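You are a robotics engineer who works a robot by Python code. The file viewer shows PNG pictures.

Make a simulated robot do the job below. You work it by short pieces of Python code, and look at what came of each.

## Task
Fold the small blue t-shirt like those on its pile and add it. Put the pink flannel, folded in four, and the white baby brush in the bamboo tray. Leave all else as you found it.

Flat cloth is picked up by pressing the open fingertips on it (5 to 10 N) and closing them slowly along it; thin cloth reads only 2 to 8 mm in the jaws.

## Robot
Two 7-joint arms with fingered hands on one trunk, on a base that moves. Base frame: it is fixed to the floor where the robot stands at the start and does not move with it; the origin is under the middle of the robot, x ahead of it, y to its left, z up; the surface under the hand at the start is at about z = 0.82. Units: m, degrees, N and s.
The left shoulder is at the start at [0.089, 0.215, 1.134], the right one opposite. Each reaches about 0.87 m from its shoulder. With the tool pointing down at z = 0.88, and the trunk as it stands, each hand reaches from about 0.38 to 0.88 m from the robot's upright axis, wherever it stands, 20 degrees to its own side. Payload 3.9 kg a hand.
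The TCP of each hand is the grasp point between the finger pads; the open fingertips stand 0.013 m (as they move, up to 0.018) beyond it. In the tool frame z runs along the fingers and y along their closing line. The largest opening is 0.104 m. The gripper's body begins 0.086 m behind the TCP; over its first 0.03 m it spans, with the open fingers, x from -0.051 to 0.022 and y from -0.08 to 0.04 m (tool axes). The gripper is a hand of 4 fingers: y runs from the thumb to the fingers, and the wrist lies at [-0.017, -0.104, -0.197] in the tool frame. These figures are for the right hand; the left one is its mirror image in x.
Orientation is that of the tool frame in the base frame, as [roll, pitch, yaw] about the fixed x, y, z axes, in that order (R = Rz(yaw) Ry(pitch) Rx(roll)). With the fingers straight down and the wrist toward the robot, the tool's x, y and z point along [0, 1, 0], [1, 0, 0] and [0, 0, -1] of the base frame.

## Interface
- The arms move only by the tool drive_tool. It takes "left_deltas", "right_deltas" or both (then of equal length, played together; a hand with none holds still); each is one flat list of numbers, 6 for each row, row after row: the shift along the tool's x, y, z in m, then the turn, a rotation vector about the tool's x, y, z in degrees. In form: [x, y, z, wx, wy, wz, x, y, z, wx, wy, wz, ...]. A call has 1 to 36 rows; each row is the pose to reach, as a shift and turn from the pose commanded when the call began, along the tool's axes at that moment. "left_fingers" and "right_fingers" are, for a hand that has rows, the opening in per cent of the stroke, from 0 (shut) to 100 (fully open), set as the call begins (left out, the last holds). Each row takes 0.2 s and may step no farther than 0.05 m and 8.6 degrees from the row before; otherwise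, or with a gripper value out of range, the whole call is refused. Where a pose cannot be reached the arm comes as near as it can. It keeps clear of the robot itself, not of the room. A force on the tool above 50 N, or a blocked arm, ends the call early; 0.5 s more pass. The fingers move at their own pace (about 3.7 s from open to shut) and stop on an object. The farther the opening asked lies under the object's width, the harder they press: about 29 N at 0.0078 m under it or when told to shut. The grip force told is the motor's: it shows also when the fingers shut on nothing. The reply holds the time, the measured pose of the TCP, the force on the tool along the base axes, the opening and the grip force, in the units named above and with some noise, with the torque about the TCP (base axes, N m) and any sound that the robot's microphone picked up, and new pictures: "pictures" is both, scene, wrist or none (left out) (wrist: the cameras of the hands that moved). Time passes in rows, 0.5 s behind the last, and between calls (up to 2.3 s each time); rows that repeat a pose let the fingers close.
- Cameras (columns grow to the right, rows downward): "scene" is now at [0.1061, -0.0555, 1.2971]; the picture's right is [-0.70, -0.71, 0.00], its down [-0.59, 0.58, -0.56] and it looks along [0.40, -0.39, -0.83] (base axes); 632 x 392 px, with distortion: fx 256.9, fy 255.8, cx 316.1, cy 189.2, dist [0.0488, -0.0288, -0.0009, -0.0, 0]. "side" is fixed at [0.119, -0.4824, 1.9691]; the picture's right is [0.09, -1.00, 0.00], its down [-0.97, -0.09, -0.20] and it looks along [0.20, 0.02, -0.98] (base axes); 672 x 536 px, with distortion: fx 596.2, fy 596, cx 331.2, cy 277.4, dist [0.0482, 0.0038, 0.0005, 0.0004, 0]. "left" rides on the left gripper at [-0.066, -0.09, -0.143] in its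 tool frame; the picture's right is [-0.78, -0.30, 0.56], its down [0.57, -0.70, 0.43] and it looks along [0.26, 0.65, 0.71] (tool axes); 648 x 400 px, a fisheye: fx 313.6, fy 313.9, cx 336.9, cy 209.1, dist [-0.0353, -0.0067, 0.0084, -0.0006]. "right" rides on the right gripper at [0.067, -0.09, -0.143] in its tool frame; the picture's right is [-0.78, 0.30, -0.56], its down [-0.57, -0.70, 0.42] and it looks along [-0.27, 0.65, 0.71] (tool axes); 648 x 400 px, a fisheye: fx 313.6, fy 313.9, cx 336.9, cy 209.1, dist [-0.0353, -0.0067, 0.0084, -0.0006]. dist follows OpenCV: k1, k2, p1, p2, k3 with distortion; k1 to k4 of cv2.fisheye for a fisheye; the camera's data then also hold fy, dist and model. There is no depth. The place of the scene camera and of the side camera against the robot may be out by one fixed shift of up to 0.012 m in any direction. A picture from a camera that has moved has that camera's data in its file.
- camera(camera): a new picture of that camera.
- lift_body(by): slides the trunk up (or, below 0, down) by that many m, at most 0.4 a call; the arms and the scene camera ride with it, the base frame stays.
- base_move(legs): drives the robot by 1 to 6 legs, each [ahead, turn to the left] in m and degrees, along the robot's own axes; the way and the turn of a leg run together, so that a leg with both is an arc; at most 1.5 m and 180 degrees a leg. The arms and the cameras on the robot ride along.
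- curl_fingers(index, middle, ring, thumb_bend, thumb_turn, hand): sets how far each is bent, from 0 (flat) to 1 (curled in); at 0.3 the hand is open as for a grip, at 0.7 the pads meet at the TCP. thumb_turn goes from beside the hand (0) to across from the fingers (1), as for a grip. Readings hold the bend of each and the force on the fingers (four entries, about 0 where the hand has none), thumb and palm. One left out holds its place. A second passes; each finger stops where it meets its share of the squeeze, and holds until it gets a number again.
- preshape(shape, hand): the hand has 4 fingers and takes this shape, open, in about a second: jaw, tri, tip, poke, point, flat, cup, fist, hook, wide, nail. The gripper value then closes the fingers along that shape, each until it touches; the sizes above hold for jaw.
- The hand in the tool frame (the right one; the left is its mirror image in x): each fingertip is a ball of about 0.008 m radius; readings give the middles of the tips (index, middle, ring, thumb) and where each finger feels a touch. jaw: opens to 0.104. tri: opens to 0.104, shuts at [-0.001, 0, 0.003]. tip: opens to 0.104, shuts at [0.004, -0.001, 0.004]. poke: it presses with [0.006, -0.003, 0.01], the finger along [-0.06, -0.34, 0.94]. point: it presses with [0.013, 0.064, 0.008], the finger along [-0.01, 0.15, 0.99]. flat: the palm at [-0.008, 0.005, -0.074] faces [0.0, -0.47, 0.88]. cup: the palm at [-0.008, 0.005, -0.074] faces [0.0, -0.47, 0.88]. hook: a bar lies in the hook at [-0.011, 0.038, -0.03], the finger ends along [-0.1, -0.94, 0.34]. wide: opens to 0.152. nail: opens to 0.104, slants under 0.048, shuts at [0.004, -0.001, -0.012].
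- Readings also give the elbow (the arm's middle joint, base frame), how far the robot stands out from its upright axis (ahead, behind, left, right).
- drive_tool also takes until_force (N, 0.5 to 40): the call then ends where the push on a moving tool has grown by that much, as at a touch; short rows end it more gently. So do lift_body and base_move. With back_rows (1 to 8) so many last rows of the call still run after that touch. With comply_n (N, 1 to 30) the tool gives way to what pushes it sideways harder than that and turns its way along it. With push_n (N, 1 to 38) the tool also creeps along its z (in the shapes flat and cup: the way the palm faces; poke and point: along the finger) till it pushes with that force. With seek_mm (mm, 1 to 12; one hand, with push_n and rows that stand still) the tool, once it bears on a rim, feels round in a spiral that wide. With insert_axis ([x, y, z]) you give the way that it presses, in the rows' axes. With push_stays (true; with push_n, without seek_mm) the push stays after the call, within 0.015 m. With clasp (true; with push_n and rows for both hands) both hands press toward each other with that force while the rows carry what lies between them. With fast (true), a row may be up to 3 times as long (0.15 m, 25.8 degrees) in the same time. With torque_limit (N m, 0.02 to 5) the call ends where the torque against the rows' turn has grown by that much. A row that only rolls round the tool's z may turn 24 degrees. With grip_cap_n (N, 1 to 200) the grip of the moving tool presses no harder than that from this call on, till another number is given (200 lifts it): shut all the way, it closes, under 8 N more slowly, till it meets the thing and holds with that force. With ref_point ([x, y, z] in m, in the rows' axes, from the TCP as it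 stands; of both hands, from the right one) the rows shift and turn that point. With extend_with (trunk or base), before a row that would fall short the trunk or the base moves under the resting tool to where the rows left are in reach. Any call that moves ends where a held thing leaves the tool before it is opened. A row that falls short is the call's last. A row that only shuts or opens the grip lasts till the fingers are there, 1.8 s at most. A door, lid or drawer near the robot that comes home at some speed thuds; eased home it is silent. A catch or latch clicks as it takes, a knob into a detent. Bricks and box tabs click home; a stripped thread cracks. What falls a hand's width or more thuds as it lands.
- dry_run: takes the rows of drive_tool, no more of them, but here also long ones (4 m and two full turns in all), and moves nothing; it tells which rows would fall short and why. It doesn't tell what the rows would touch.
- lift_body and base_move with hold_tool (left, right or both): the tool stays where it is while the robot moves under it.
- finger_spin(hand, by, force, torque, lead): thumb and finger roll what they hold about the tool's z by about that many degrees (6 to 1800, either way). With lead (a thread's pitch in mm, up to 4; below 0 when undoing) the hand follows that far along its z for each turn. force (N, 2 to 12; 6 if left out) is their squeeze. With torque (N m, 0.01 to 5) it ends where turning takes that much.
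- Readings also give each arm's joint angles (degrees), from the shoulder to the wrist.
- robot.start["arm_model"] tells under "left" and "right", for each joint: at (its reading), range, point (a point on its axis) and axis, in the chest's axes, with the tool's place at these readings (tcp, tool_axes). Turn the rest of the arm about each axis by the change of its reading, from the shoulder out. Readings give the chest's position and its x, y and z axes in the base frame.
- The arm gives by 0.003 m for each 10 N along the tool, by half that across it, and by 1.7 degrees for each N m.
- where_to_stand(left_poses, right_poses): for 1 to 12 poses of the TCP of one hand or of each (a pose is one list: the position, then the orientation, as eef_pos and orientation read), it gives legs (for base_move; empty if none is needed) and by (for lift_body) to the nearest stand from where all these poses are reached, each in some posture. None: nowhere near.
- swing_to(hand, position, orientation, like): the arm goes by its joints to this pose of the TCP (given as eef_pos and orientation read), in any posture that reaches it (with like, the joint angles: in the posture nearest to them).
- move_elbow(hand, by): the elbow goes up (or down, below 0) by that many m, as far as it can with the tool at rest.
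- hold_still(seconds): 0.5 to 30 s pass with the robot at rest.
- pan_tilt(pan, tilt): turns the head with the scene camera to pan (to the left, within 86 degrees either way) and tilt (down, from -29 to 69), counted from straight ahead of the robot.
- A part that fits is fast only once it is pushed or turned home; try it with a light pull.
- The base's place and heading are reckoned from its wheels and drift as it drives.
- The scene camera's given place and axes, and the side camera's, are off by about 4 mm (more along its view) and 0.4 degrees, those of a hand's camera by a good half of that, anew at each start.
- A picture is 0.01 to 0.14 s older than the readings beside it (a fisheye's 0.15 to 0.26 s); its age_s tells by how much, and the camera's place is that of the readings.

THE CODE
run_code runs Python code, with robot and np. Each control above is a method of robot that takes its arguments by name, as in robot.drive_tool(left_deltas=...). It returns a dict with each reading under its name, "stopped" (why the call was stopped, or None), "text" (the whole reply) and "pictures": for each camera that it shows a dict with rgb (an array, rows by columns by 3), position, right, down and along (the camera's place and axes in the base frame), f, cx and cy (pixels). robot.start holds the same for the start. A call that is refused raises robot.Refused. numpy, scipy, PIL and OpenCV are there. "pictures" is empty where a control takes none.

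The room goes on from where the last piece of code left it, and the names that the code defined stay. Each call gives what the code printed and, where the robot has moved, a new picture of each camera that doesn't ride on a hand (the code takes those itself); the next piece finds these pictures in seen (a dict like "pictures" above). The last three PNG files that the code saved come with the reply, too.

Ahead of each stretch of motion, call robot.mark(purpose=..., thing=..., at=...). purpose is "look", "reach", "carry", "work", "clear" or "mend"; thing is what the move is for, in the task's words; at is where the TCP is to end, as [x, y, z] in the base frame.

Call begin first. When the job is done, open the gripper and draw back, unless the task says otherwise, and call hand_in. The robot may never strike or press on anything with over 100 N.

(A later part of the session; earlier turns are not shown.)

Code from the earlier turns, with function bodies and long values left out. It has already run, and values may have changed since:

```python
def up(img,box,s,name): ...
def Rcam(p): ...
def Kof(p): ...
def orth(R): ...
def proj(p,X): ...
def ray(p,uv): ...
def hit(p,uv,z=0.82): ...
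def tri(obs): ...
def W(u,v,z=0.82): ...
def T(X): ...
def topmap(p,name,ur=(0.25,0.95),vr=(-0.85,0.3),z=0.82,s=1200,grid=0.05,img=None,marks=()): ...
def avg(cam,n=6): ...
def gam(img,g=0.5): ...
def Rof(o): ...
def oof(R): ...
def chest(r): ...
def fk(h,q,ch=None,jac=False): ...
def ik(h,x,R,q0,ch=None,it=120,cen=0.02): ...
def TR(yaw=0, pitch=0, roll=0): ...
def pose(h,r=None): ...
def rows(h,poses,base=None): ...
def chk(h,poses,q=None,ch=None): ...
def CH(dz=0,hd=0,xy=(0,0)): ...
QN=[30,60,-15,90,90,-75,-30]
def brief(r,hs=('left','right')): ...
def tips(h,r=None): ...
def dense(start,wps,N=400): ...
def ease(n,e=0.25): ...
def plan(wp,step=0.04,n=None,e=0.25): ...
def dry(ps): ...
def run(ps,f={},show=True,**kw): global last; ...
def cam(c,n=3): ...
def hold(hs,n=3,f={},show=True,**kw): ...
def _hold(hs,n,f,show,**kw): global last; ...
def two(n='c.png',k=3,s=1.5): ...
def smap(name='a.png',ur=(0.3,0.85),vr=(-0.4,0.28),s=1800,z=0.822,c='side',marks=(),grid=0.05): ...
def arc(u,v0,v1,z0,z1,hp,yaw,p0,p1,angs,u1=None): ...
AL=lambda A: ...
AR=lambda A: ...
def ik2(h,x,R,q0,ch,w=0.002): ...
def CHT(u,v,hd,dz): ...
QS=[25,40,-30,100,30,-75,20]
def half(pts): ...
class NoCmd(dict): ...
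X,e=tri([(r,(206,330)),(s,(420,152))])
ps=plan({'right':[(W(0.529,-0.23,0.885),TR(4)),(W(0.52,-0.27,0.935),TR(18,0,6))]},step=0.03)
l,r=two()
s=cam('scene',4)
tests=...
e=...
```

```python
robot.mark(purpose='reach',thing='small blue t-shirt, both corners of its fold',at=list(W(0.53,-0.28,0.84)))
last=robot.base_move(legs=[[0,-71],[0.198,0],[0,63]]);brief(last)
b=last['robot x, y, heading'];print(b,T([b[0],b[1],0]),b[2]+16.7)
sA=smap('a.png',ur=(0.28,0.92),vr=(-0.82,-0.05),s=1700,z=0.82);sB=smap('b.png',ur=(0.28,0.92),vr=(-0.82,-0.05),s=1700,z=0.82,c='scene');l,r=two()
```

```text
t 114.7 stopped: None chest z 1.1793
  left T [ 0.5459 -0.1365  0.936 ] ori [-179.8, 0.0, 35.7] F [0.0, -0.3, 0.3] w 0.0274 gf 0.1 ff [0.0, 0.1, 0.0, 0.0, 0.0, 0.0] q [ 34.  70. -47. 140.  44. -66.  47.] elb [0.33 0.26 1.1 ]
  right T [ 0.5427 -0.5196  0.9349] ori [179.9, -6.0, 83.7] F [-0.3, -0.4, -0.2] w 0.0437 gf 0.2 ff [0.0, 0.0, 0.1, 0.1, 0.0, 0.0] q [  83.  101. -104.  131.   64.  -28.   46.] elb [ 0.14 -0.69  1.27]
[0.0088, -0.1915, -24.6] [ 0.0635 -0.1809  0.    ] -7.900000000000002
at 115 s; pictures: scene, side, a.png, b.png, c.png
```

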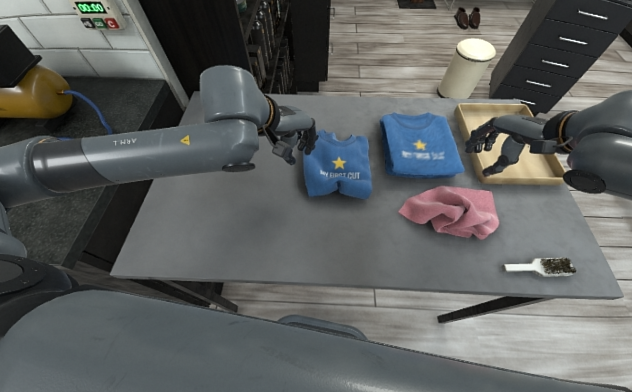

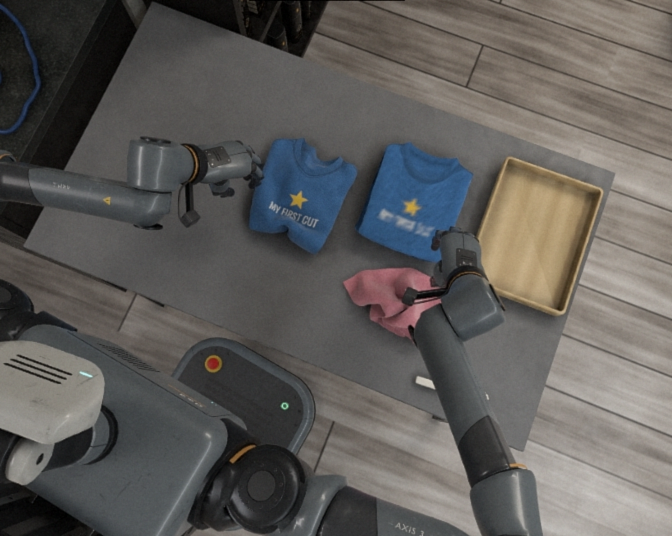

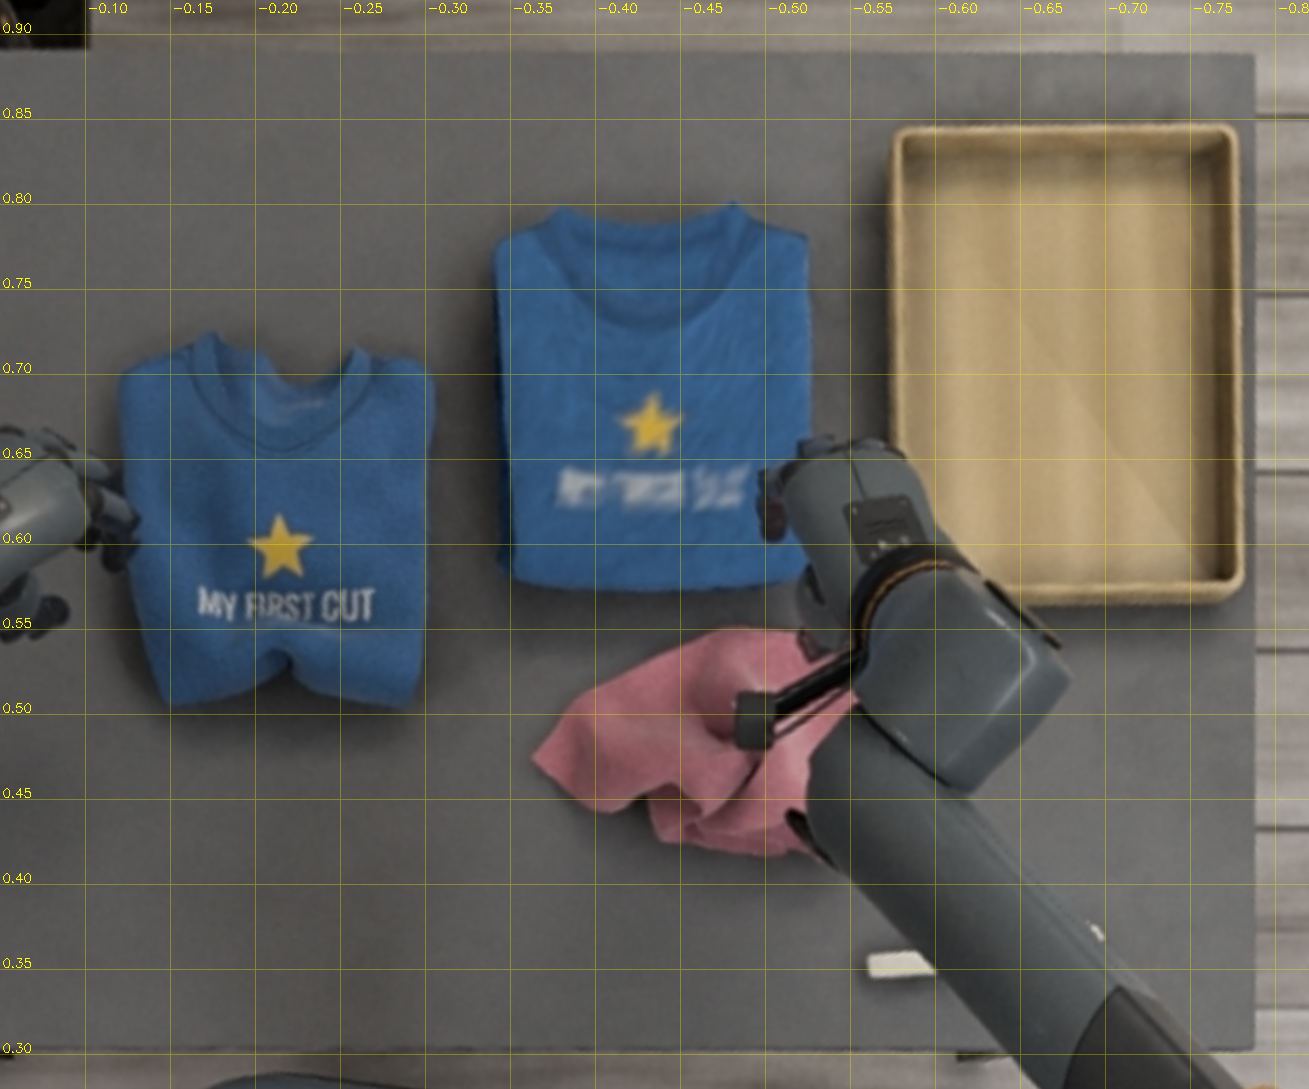

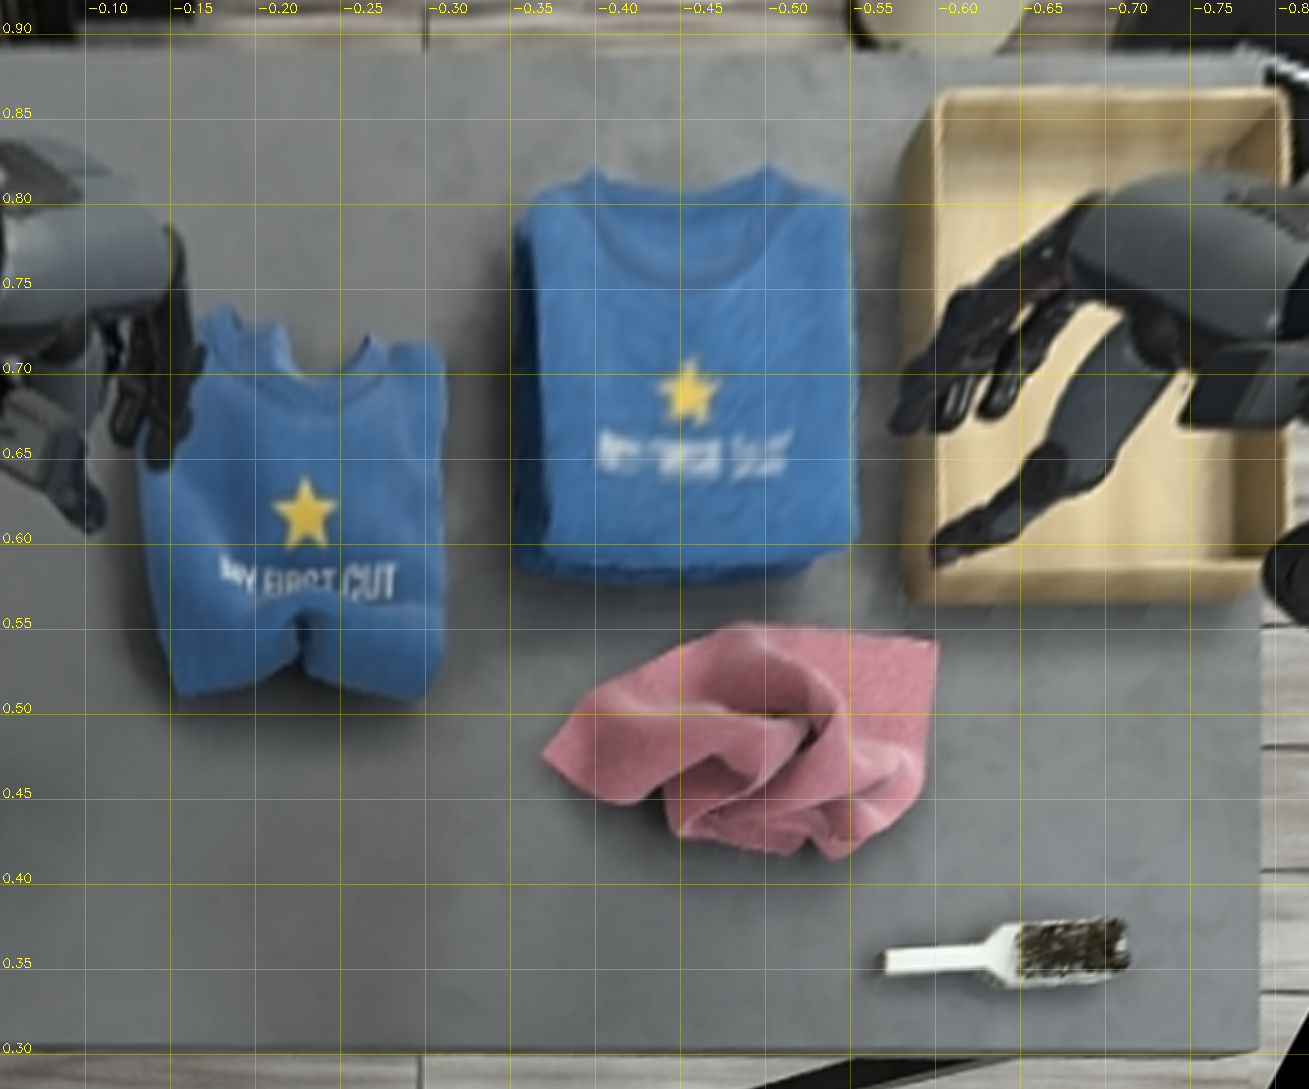

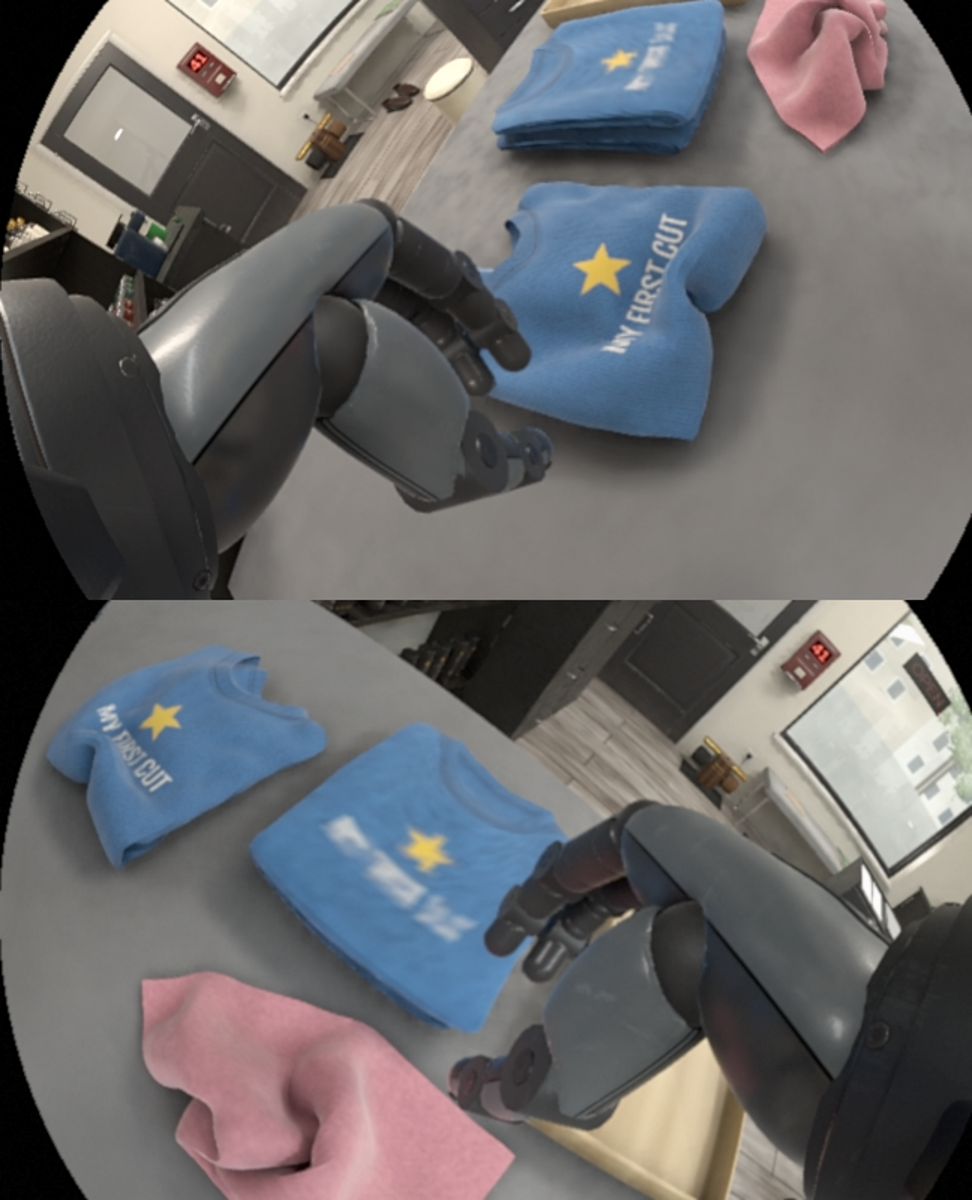

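```python
RL=TR(-18,5,-6);RRr=TR(20,5,6)
ps=plan({'left':[(W(0.533,-0.168,0.89),RL)],'right':[(W(0.535,-0.36,0.93),TR(17,3,6)),(W(0.531,-0.287,0.89),RRr)]},step=0.045)
if dry(ps):
    run(ps,{'left':45,'right':45})
    l,r=two()
    topmap(l,'a.png',ur=(0.46,0.64),vr=(-0.35,-0.1),z=0.83,s=3600,grid=0.02,marks=tips('left'));topmap(r,'b.png',ur=(0.46,0.64),vr=(-0.35,-0.1),z=0.83,s=3600,grid=0.02,marks=tips('right'))
    print(tips('left'),tips('right'))
```

```text
dry: every row is in reach
t 116.7 stopped: None chest z 1.1785
  left T [ 0.5324 -0.1677  0.8897] ori [175.0, 6.0, 54.7] F [0.3, -0.5, 0.5] w 0.0467 gf 0.0 ff [0.0, 0.0, 0.1, 0.0, 0.0, 0.0] q [ 25.  57. -55. 138.  14. -72.  71.] elb [0.31 0.23 1.03]
  right T [ 0.5303 -0.2859  0.8898] ori [174.9, -6.0, 93.7] F [0.1, 0.6, -0.2] w 0.046 gf 0.1 ff [0.1, 0.1, 0.0, 0.1, 0.1, 0.0] q [ 71.  70. -97. 133.  21. -44.  85.] elb [ 0.28 -0.66  1.19]
   | left joints allow a turn about the tool's z of: [250.0, -50.0]
   | right joints allow a turn about the tool's z of: [110.0, -290.0]
[[ 0.5588 -0.1867  0.8894]
 [ 0.5661 -0.1679  0.8888]
 [ 0.5732 -0.1475  0.8895]
 [ 0.502  -0.158   0.8839]] [[ 0.5563 -0.2654  0.8894]
 [ 0.5636 -0.285   0.8873]
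 [ 0.5702 -0.306   0.8888]
 [ 0.5005 -0.2958  0.8841]]
at 117 s; pictures: scene, side, c.png, a.png, b.png
```

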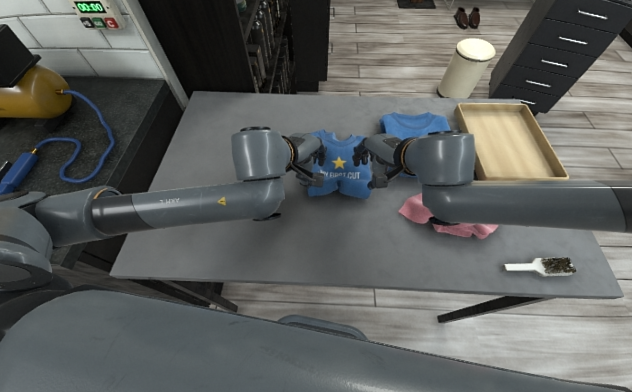

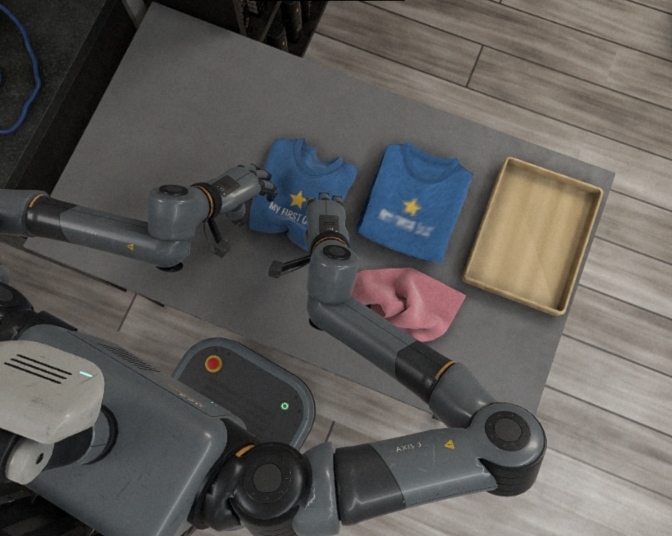

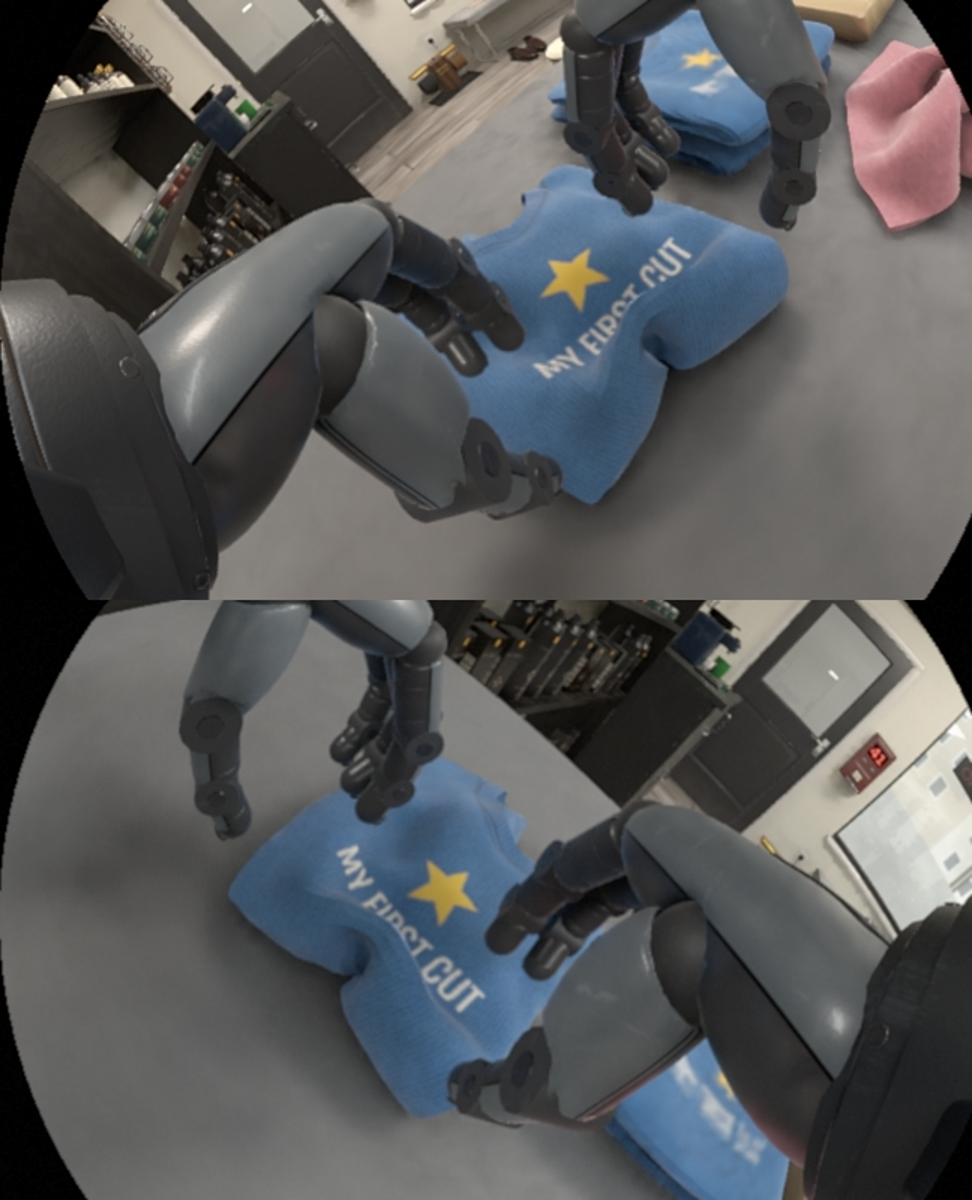

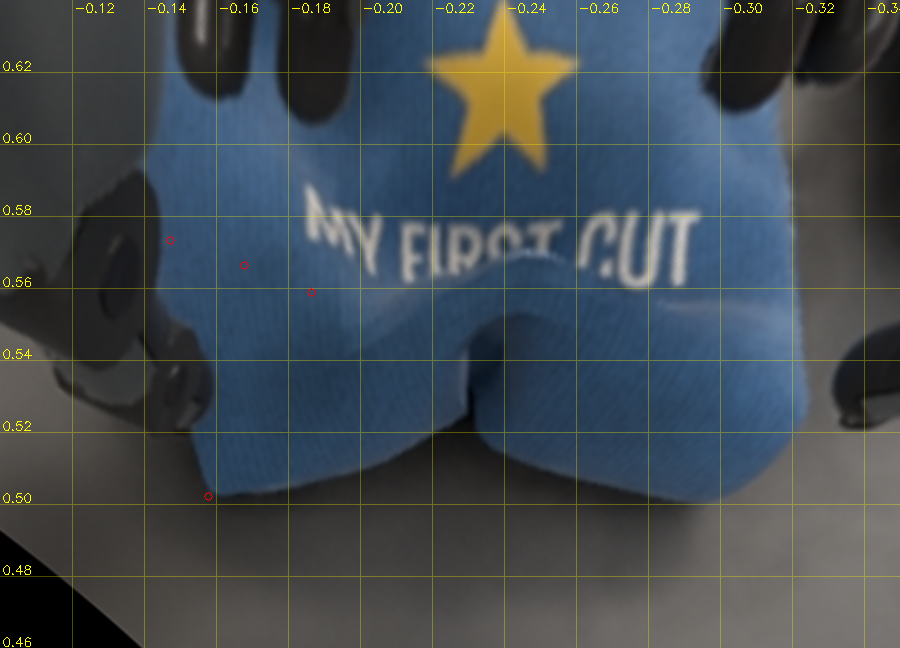

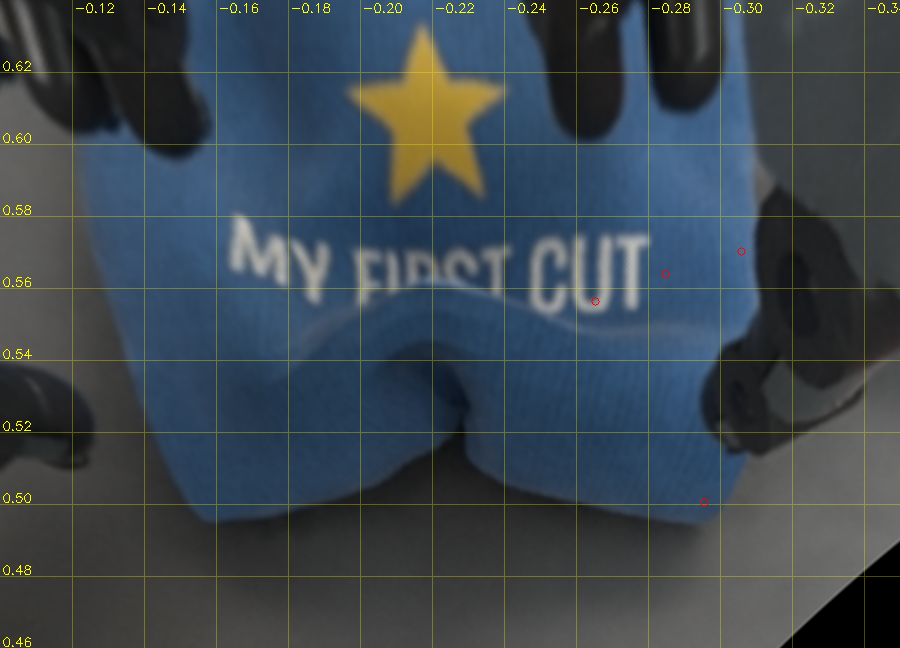

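```python
ps=plan({'left':[(W(0.526,-0.175,0.865),RL),(W(0.526,-0.175,0.843),RL)],'right':[(W(0.519,-0.280,0.865),RRr),(W(0.519,-0.280,0.842),RRr)]},step=0.018)
if dry(ps):
    run(ps)
    hold(('left','right'),7,push_n=7)
    robot.mark(purpose='work',thing='small blue t-shirt, pinch both corners of its fold',at=list(pose('right')[0]))
    hold(('left','right'),9,{'left':0,'right':0},push_n=7)
    for h in('left','right'): print(last[h+'_fingertips'])
    l,r=two();s=cam('scene',4);up(gam(s['rgb'],0.8),(260,90,420,230),6,'b.png')
```

```text
dry: every row is in reach
t 118.0 stopped: None chest z 1.1788
  left T [ 0.526  -0.1751  0.8434] ori [175.0, 6.0, 54.6] F [0.5, -0.5, 1.0] w 0.0467 gf 0.1 ff [0.0, 0.1, 0.0, 0.1, 0.0, 0.0] q [ 22.  54. -60. 133.   6. -68.  72.] elb [0.3  0.22 1.01]
  right T [ 0.5196 -0.2806  0.8425] ori [174.9, -6.0, 94.2] F [-0.1, 0.1, 0.7] w 0.0462 gf 0.0 ff [0.1, 0.0, 0.0, 0.0, 0.1, 0.0] q [  65.   66. -100.  129.   12.  -43.   89.] elb [ 0.28 -0.65  1.16]
   | left joints allow a turn about the tool's z of: [260.0, -50.0]
   | right joints allow a turn about the tool's z of: [70.0, -260.0]
t 119.9 stopped: None chest z 1.1786
  left T [ 0.5263 -0.1761  0.839 ] ori [174.5, 5.9, 54.6] F [0.4, 0.7, 5.8] w 0.0469 gf 0.2 ff [0.0, 0.0, 0.1, 0.1, 0.0, 0.0] q [ 21.  53. -60. 132.   5. -67.  73.] elb [0.3  0.22 1.01]
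  right T [ 0.52   -0.2802  0.8365] ori [174.5, -5.9, 94.2] F [-0.6, -0.7, 5.3] w 0.0465 gf 0.0 ff [0.0, 0.2, 0.0, 0.0, 0.0, 0.0] q [ 63.  65. -99. 128.  10. -43.  90.] elb [ 0.28 -0.65  1.15]
   | left_mean force: [0.32, 0.29, 4.12]
   | right_mean force: [-0.26, -0.28, 3.49]
   | left joints allow a turn about the tool's z of: [60.0, -50.0]
   | right joints allow a turn about the tool's z of: [70.0, -270.0]
t 123.8 stopped: None chest z 1.1786
  left T [ 0.5271 -0.1771  0.8399] ori [174.5, 6.2, 54.6] F [0.5, -1.9, 7.4] w 0.0016 gf 28.6 ff [0.0, 0.0, 0.0, 0.0, 0.0, 0.0] q [ 21.  53. -60. 132.   5. -67.  72.] elb [0.3  0.22 1.01]
  right T [ 0.5202 -0.2789  0.838 ] ori [174.5, -6.0, 94.3] F [1.4, 1.1, 7.4] w 0.0016 gf 28.3 ff [0.0, 0.0, 0.0, 0.1, 0.1, 0.1] q [ 64.  65. -99. 128.  10. -43.  90.] elb [ 0.28 -0.65  1.15]
   | left_mean force: [0.39, -1.88, 7.3]
   | right_mean force: [1.44, 1.01, 7.48]
   | left joints allow a turn about the tool's z of: [60.0, -50.0]
   | right joints allow a turn about the tool's z of: [70.0, -270.0]
[[-0.0061, 0.0083, 0.0062], [0.0108, 0.0145, 0.0019], [0.0301, 0.0055, 0.0013], [0.0006, -0.0082, 0.0032]]
[[0.0077, 0.0099, 0.0047], [-0.011, 0.0122, 0.0024], [-0.0302, 0.0035, 0.0], [-0.0009, -0.0098, 0.0026]]
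at 126 s; pictures: scene, side, c.png, b.png
```

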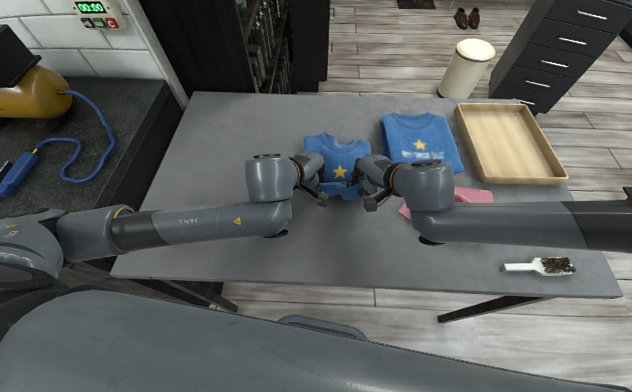

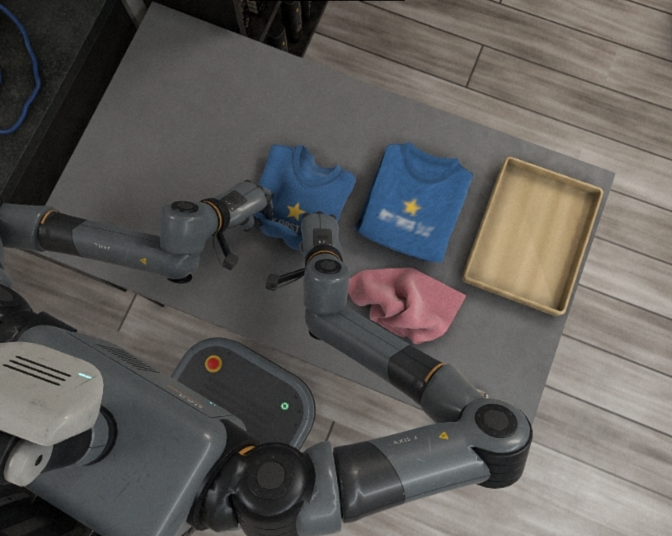

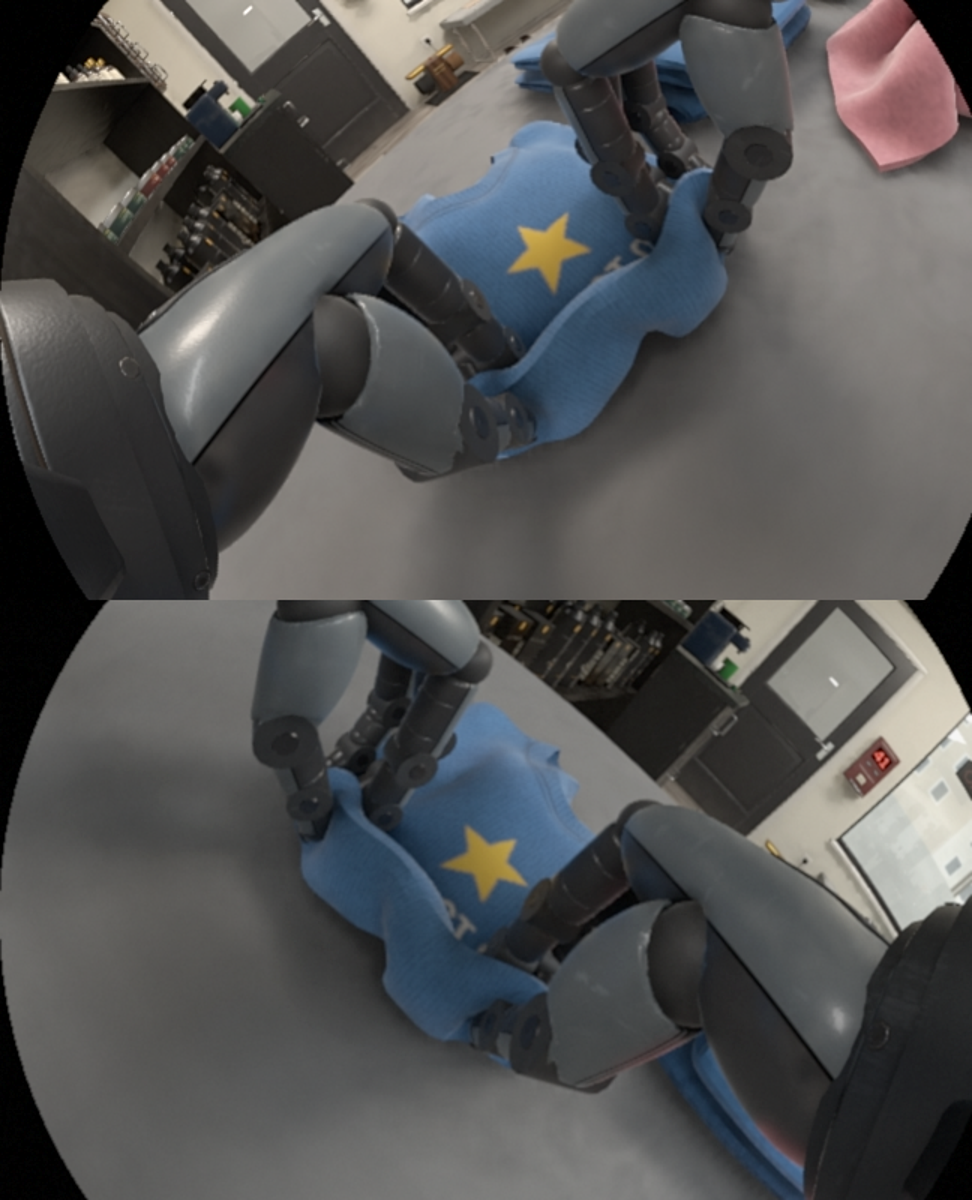

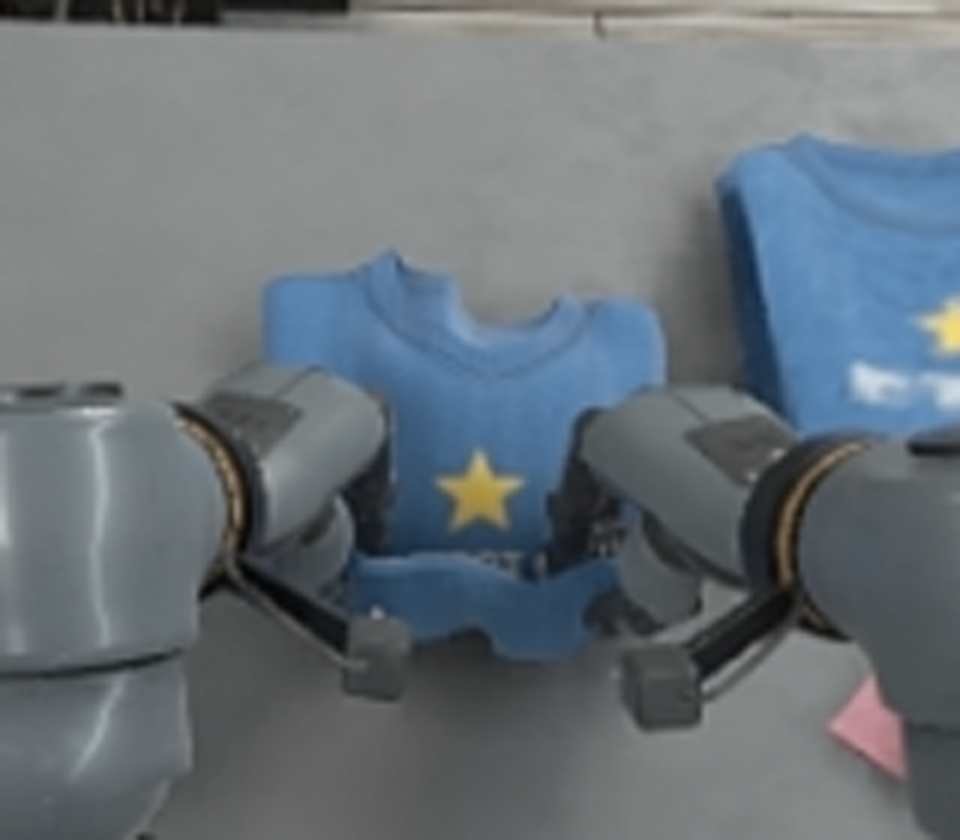

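```python
robot.mark(purpose='carry',thing='small blue t-shirt, onto its pile',at=list(W(0.59,-0.505,0.88)))
ps=plan({'left':[(W(0.532,-0.171,0.87),RL),(W(0.545,-0.166,0.90),RL)],'right':[(W(0.528,-0.283,0.868),RRr),(W(0.543,-0.287,0.898),RRr)]},step=0.02)
if dry(ps): run(ps)
l,r=two();s=cam('scene',4);up(gam(s['rgb'],0.8),(260,70,420,210),6,'b.png')
```

```text
dry: every row is in reach
t 127.6 stopped: None chest z 1.1785
  left T [ 0.5445 -0.167   0.8964] ori [175.5, 6.0, 55.1] F [-1.0, -4.8, -0.2] w 0.0014 gf 29.1 ff [0.0, 0.0, 0.0, 0.0, 0.0, 0.1] q [ 26.  56. -53. 137.  17. -73.  70.] elb [0.32 0.23 1.03]
  right T [ 0.5421 -0.2862  0.8945] ori [175.5, -6.1, 93.8] F [0.9, 4.7, -0.3] w 0.0016 gf 28.9 ff [0.0, 0.0, 0.0, 0.0, 0.0, 0.0] q [ 73.  69. -97. 132.  25. -43.  84.] elb [ 0.28 -0.65  1.19]
   | left joints allow a turn about the tool's z of: [250.0, -50.0]
   | right joints allow a turn about the tool's z of: [110.0, -50.0]
at 128 s; pictures: scene, side, c.png, b.png
```

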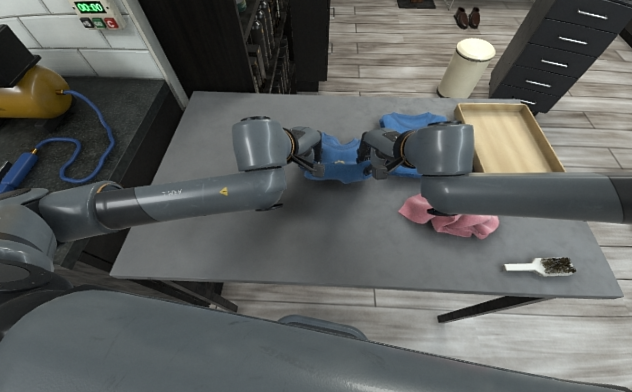

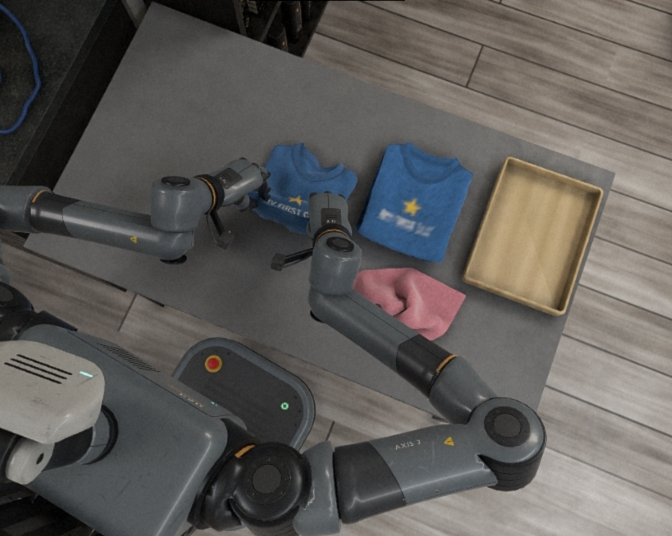

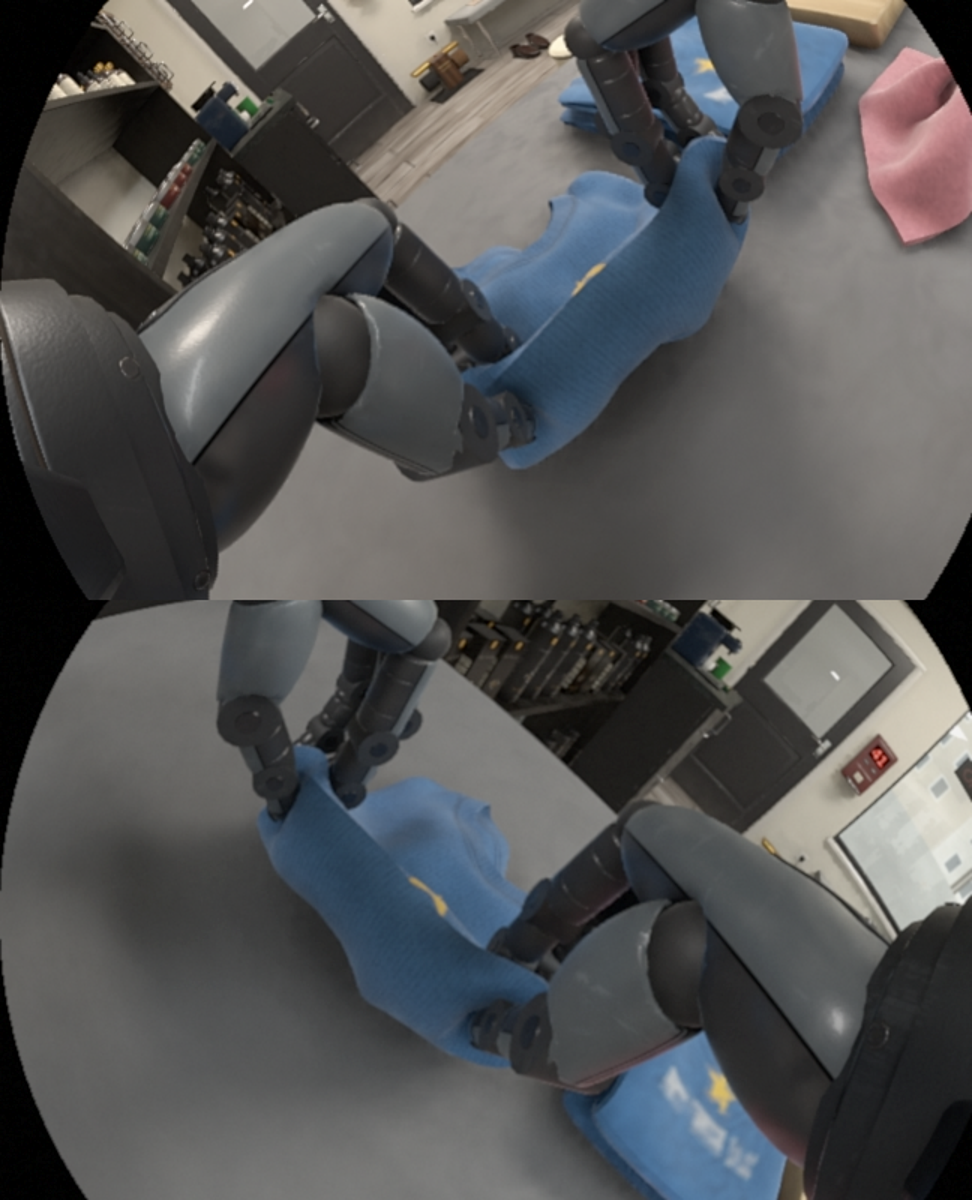

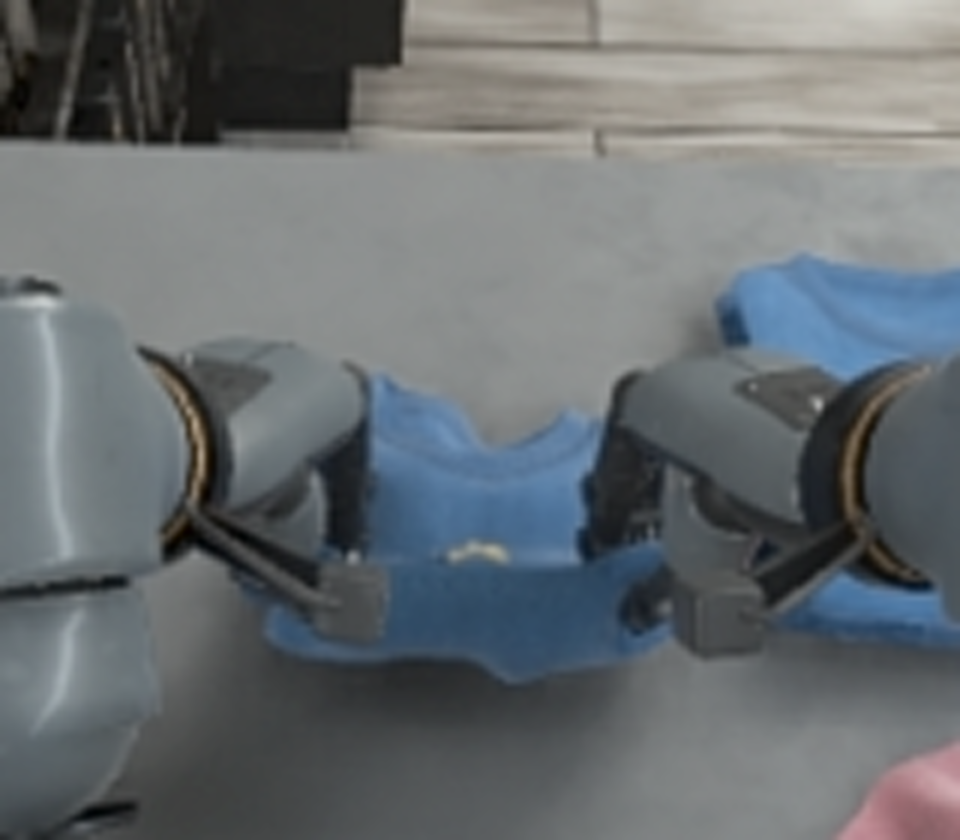

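```python
def both(pts,sp=0.116,du=0.002,dz=0.002,yl=-18,yr=20):
    o={'left':[],'right':[]}
    for u,v,z,p in pts:
        o['left'].append((W(u+du/2,v+sp/2,z+dz/2),TR(yl,p,-6)));o['right'].append((W(u-du/2,v-sp/2,z-dz/2),TR(yr,p,6)))
    return o
C=[(0.585,-0.227,0.955,5),(0.64,-0.228,1.02,5),(0.69,-0.25,1.075,5),(0.75,-0.35,1.09,5),(0.795,-0.441,1.078,5)]
Lay=[(0.78,-0.441,1.04,5),(0.725,-0.441,0.99,5),(0.67,-0.441,0.942,5),(0.625,-0.441,0.903,5),(0.606,-0.441,0.88,5)]
ok=dry(both(C+Lay))
ps=plan(both(C),step=0.03);print(len(ps['left']))
if ok and dry(ps): run(ps)
l,r=two();s=cam('scene',4);up(gam(s['rgb'],0.8),(330,0,530,200),5,'b.png')
```

```text
dry: every row is in reach
19
dry: every row is in reach
t 131.9 stopped: None chest z 1.1789
  left T [ 0.7951 -0.3848  1.079 ] ori [175.0, 5.8, 54.7] F [-0.7, -4.0, 0.0] w 0.0014 gf 29.2 ff [0.0, 0.1, 0.0, 0.0, 0.0, 0.1] q [ 86.  13. -55.  54.  48. -67.  48.] elb [ 0.46 -0.06  1.18]
  right T [ 0.794  -0.5003  1.0771] ori [175.1, -6.2, 93.4] F [0.8, 3.7, -0.6] w 0.0016 gf 29.5 ff [0.0, 0.0, 0.0, 0.0, 0.0, 0.0] q [ 91.  57. -81.  65. 110. -50.  -3.] elb [ 0.34 -0.59  1.26]
   | left joints allow a turn about the tool's z of: [40.0, -30.0]
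   | right joints allow a turn about the tool's z of: [50.0, -20.0]
at 133 s; pictures: scene, side, c.png, b.png
```

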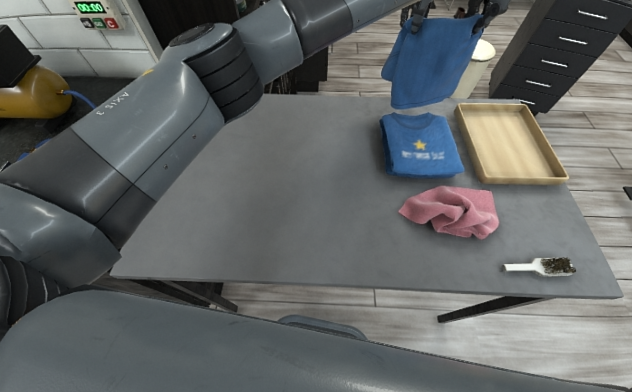

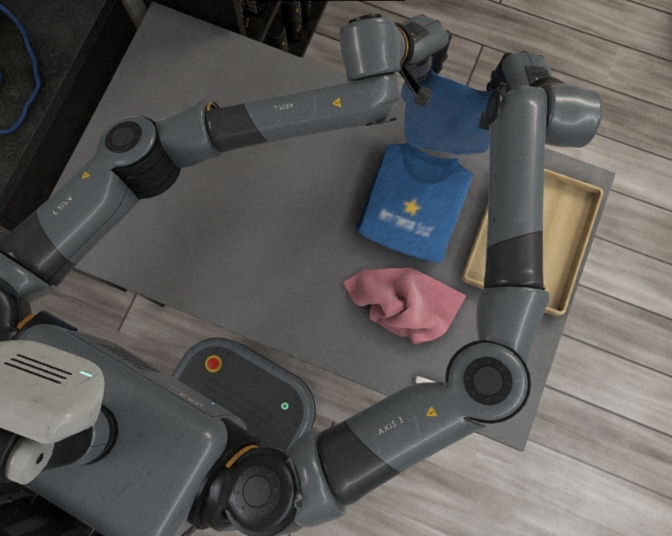

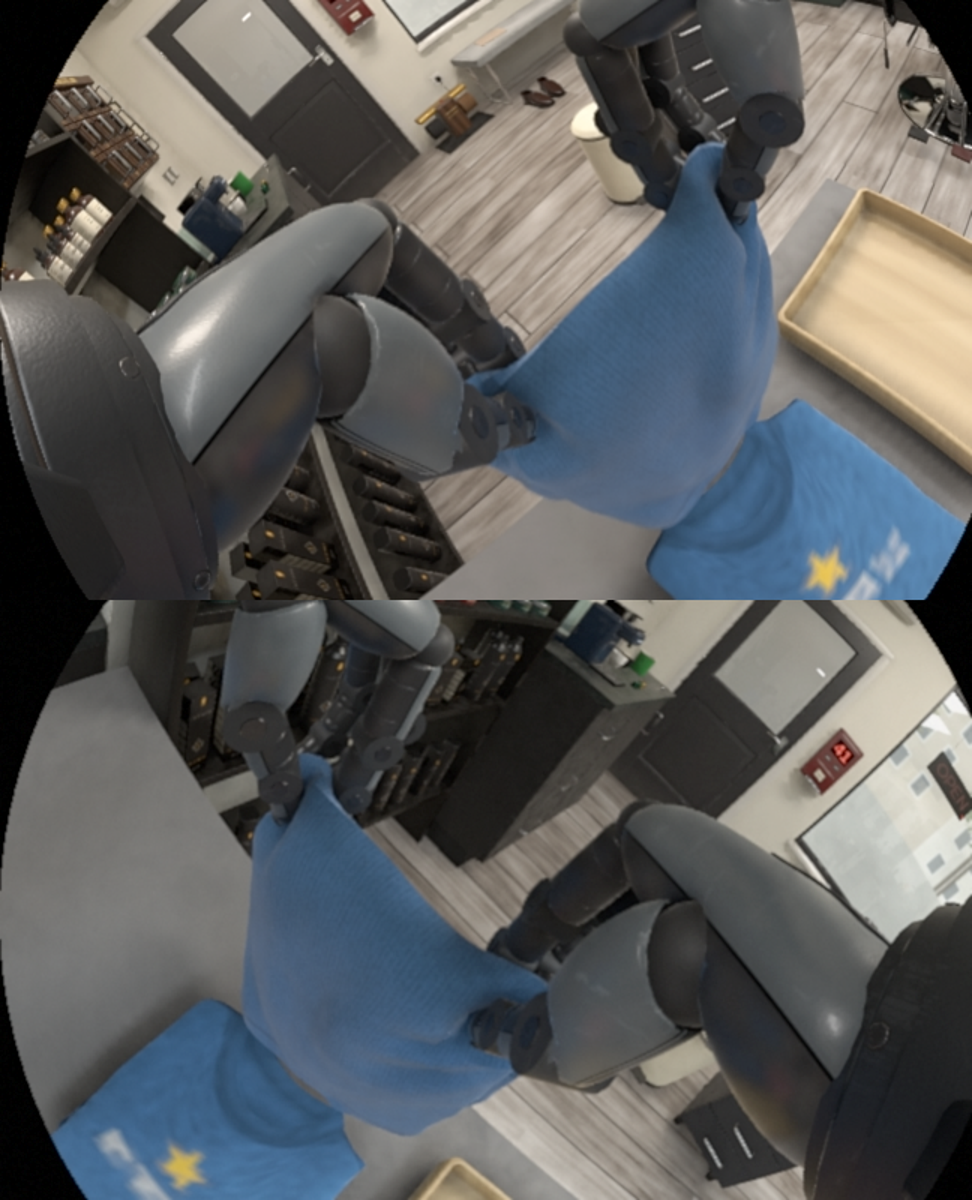

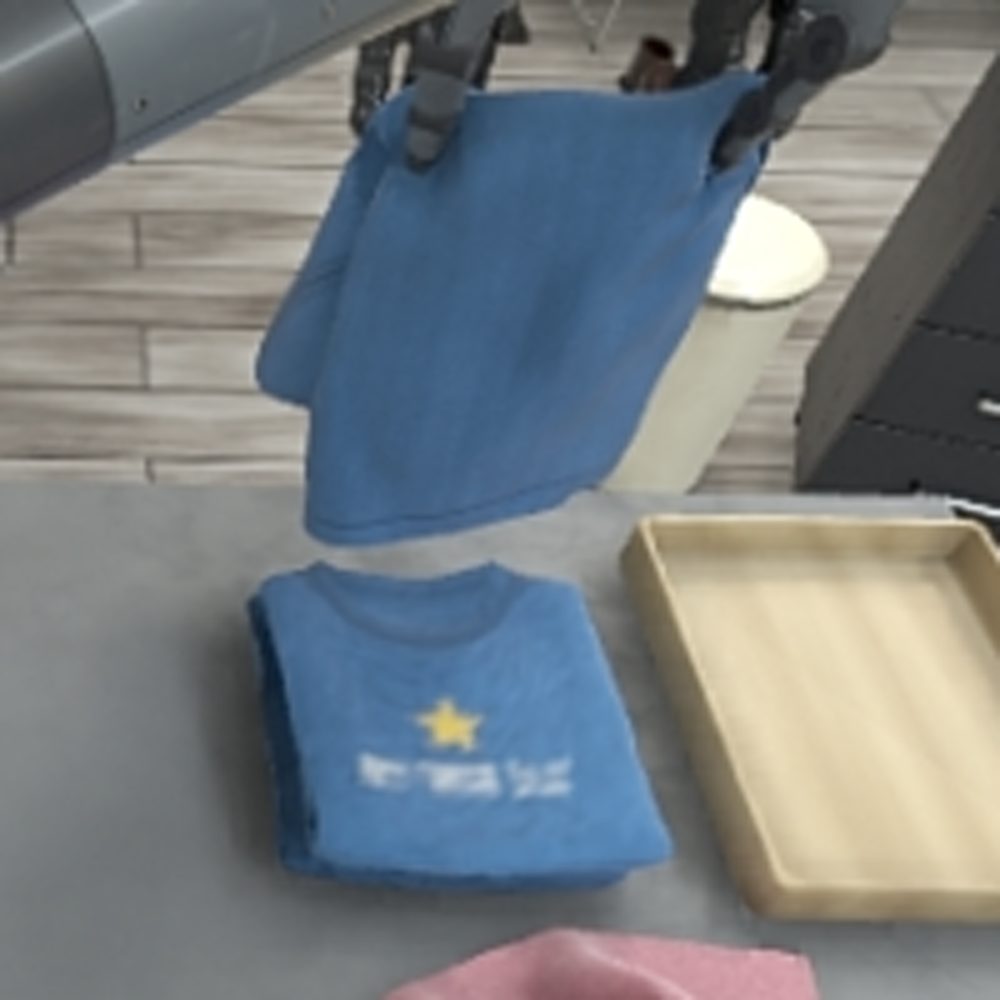

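```python
sd=cam('side',6);up(gam(sd['rgb'],0.7),(370,50,520,200),7,'a.png');up(gam(s['rgb'],0.7),(370,10,490,130),8,'b.png')
sdc=dict(sd);sdc['position']=sd['position']+W(0.003,-0.008,0)
for k,a,b in(('hemL',(392,107),(405.5,141)),('hemR',(449.5,97.5),(489,151)),('hemM',(420,105),(445,152))):
    X,e=tri([(s,a),(sdc,b)]);print(k,T(X),e)
for k,a,b in(('star',(419.5,145),(411.5,207)),('pile collar L',(394,112.5),(407,143.5)),('pile collar R',(428.5,113),(457,158)),('pile nearR',(463.5,172),(442.5,260.5))):
    X,e=tri([(s,a),(sdc,b)]);print(k,T(X),e)
```

```text
hemL [ 0.7787 -0.3797  0.8703] [0.0039, 0.0039]
hemR [ 0.8139 -0.5398  0.879 ] [0.0014, 0.0014]
hemM [ 0.7863 -0.4588  0.8716] [0.005, 0.005]
star [ 0.6622 -0.4414  0.8473] [0.0006, 0.0006]
pile collar L [ 0.781  -0.3869  0.8519] [0.0003, 0.0003]
pile collar R [ 0.794  -0.4905  0.8411] [0.0005, 0.0005]
pile nearR [ 0.5838 -0.5364  0.8403] [0.0013, 0.0013]
at 133 s; pictures: a.png, b.png
```

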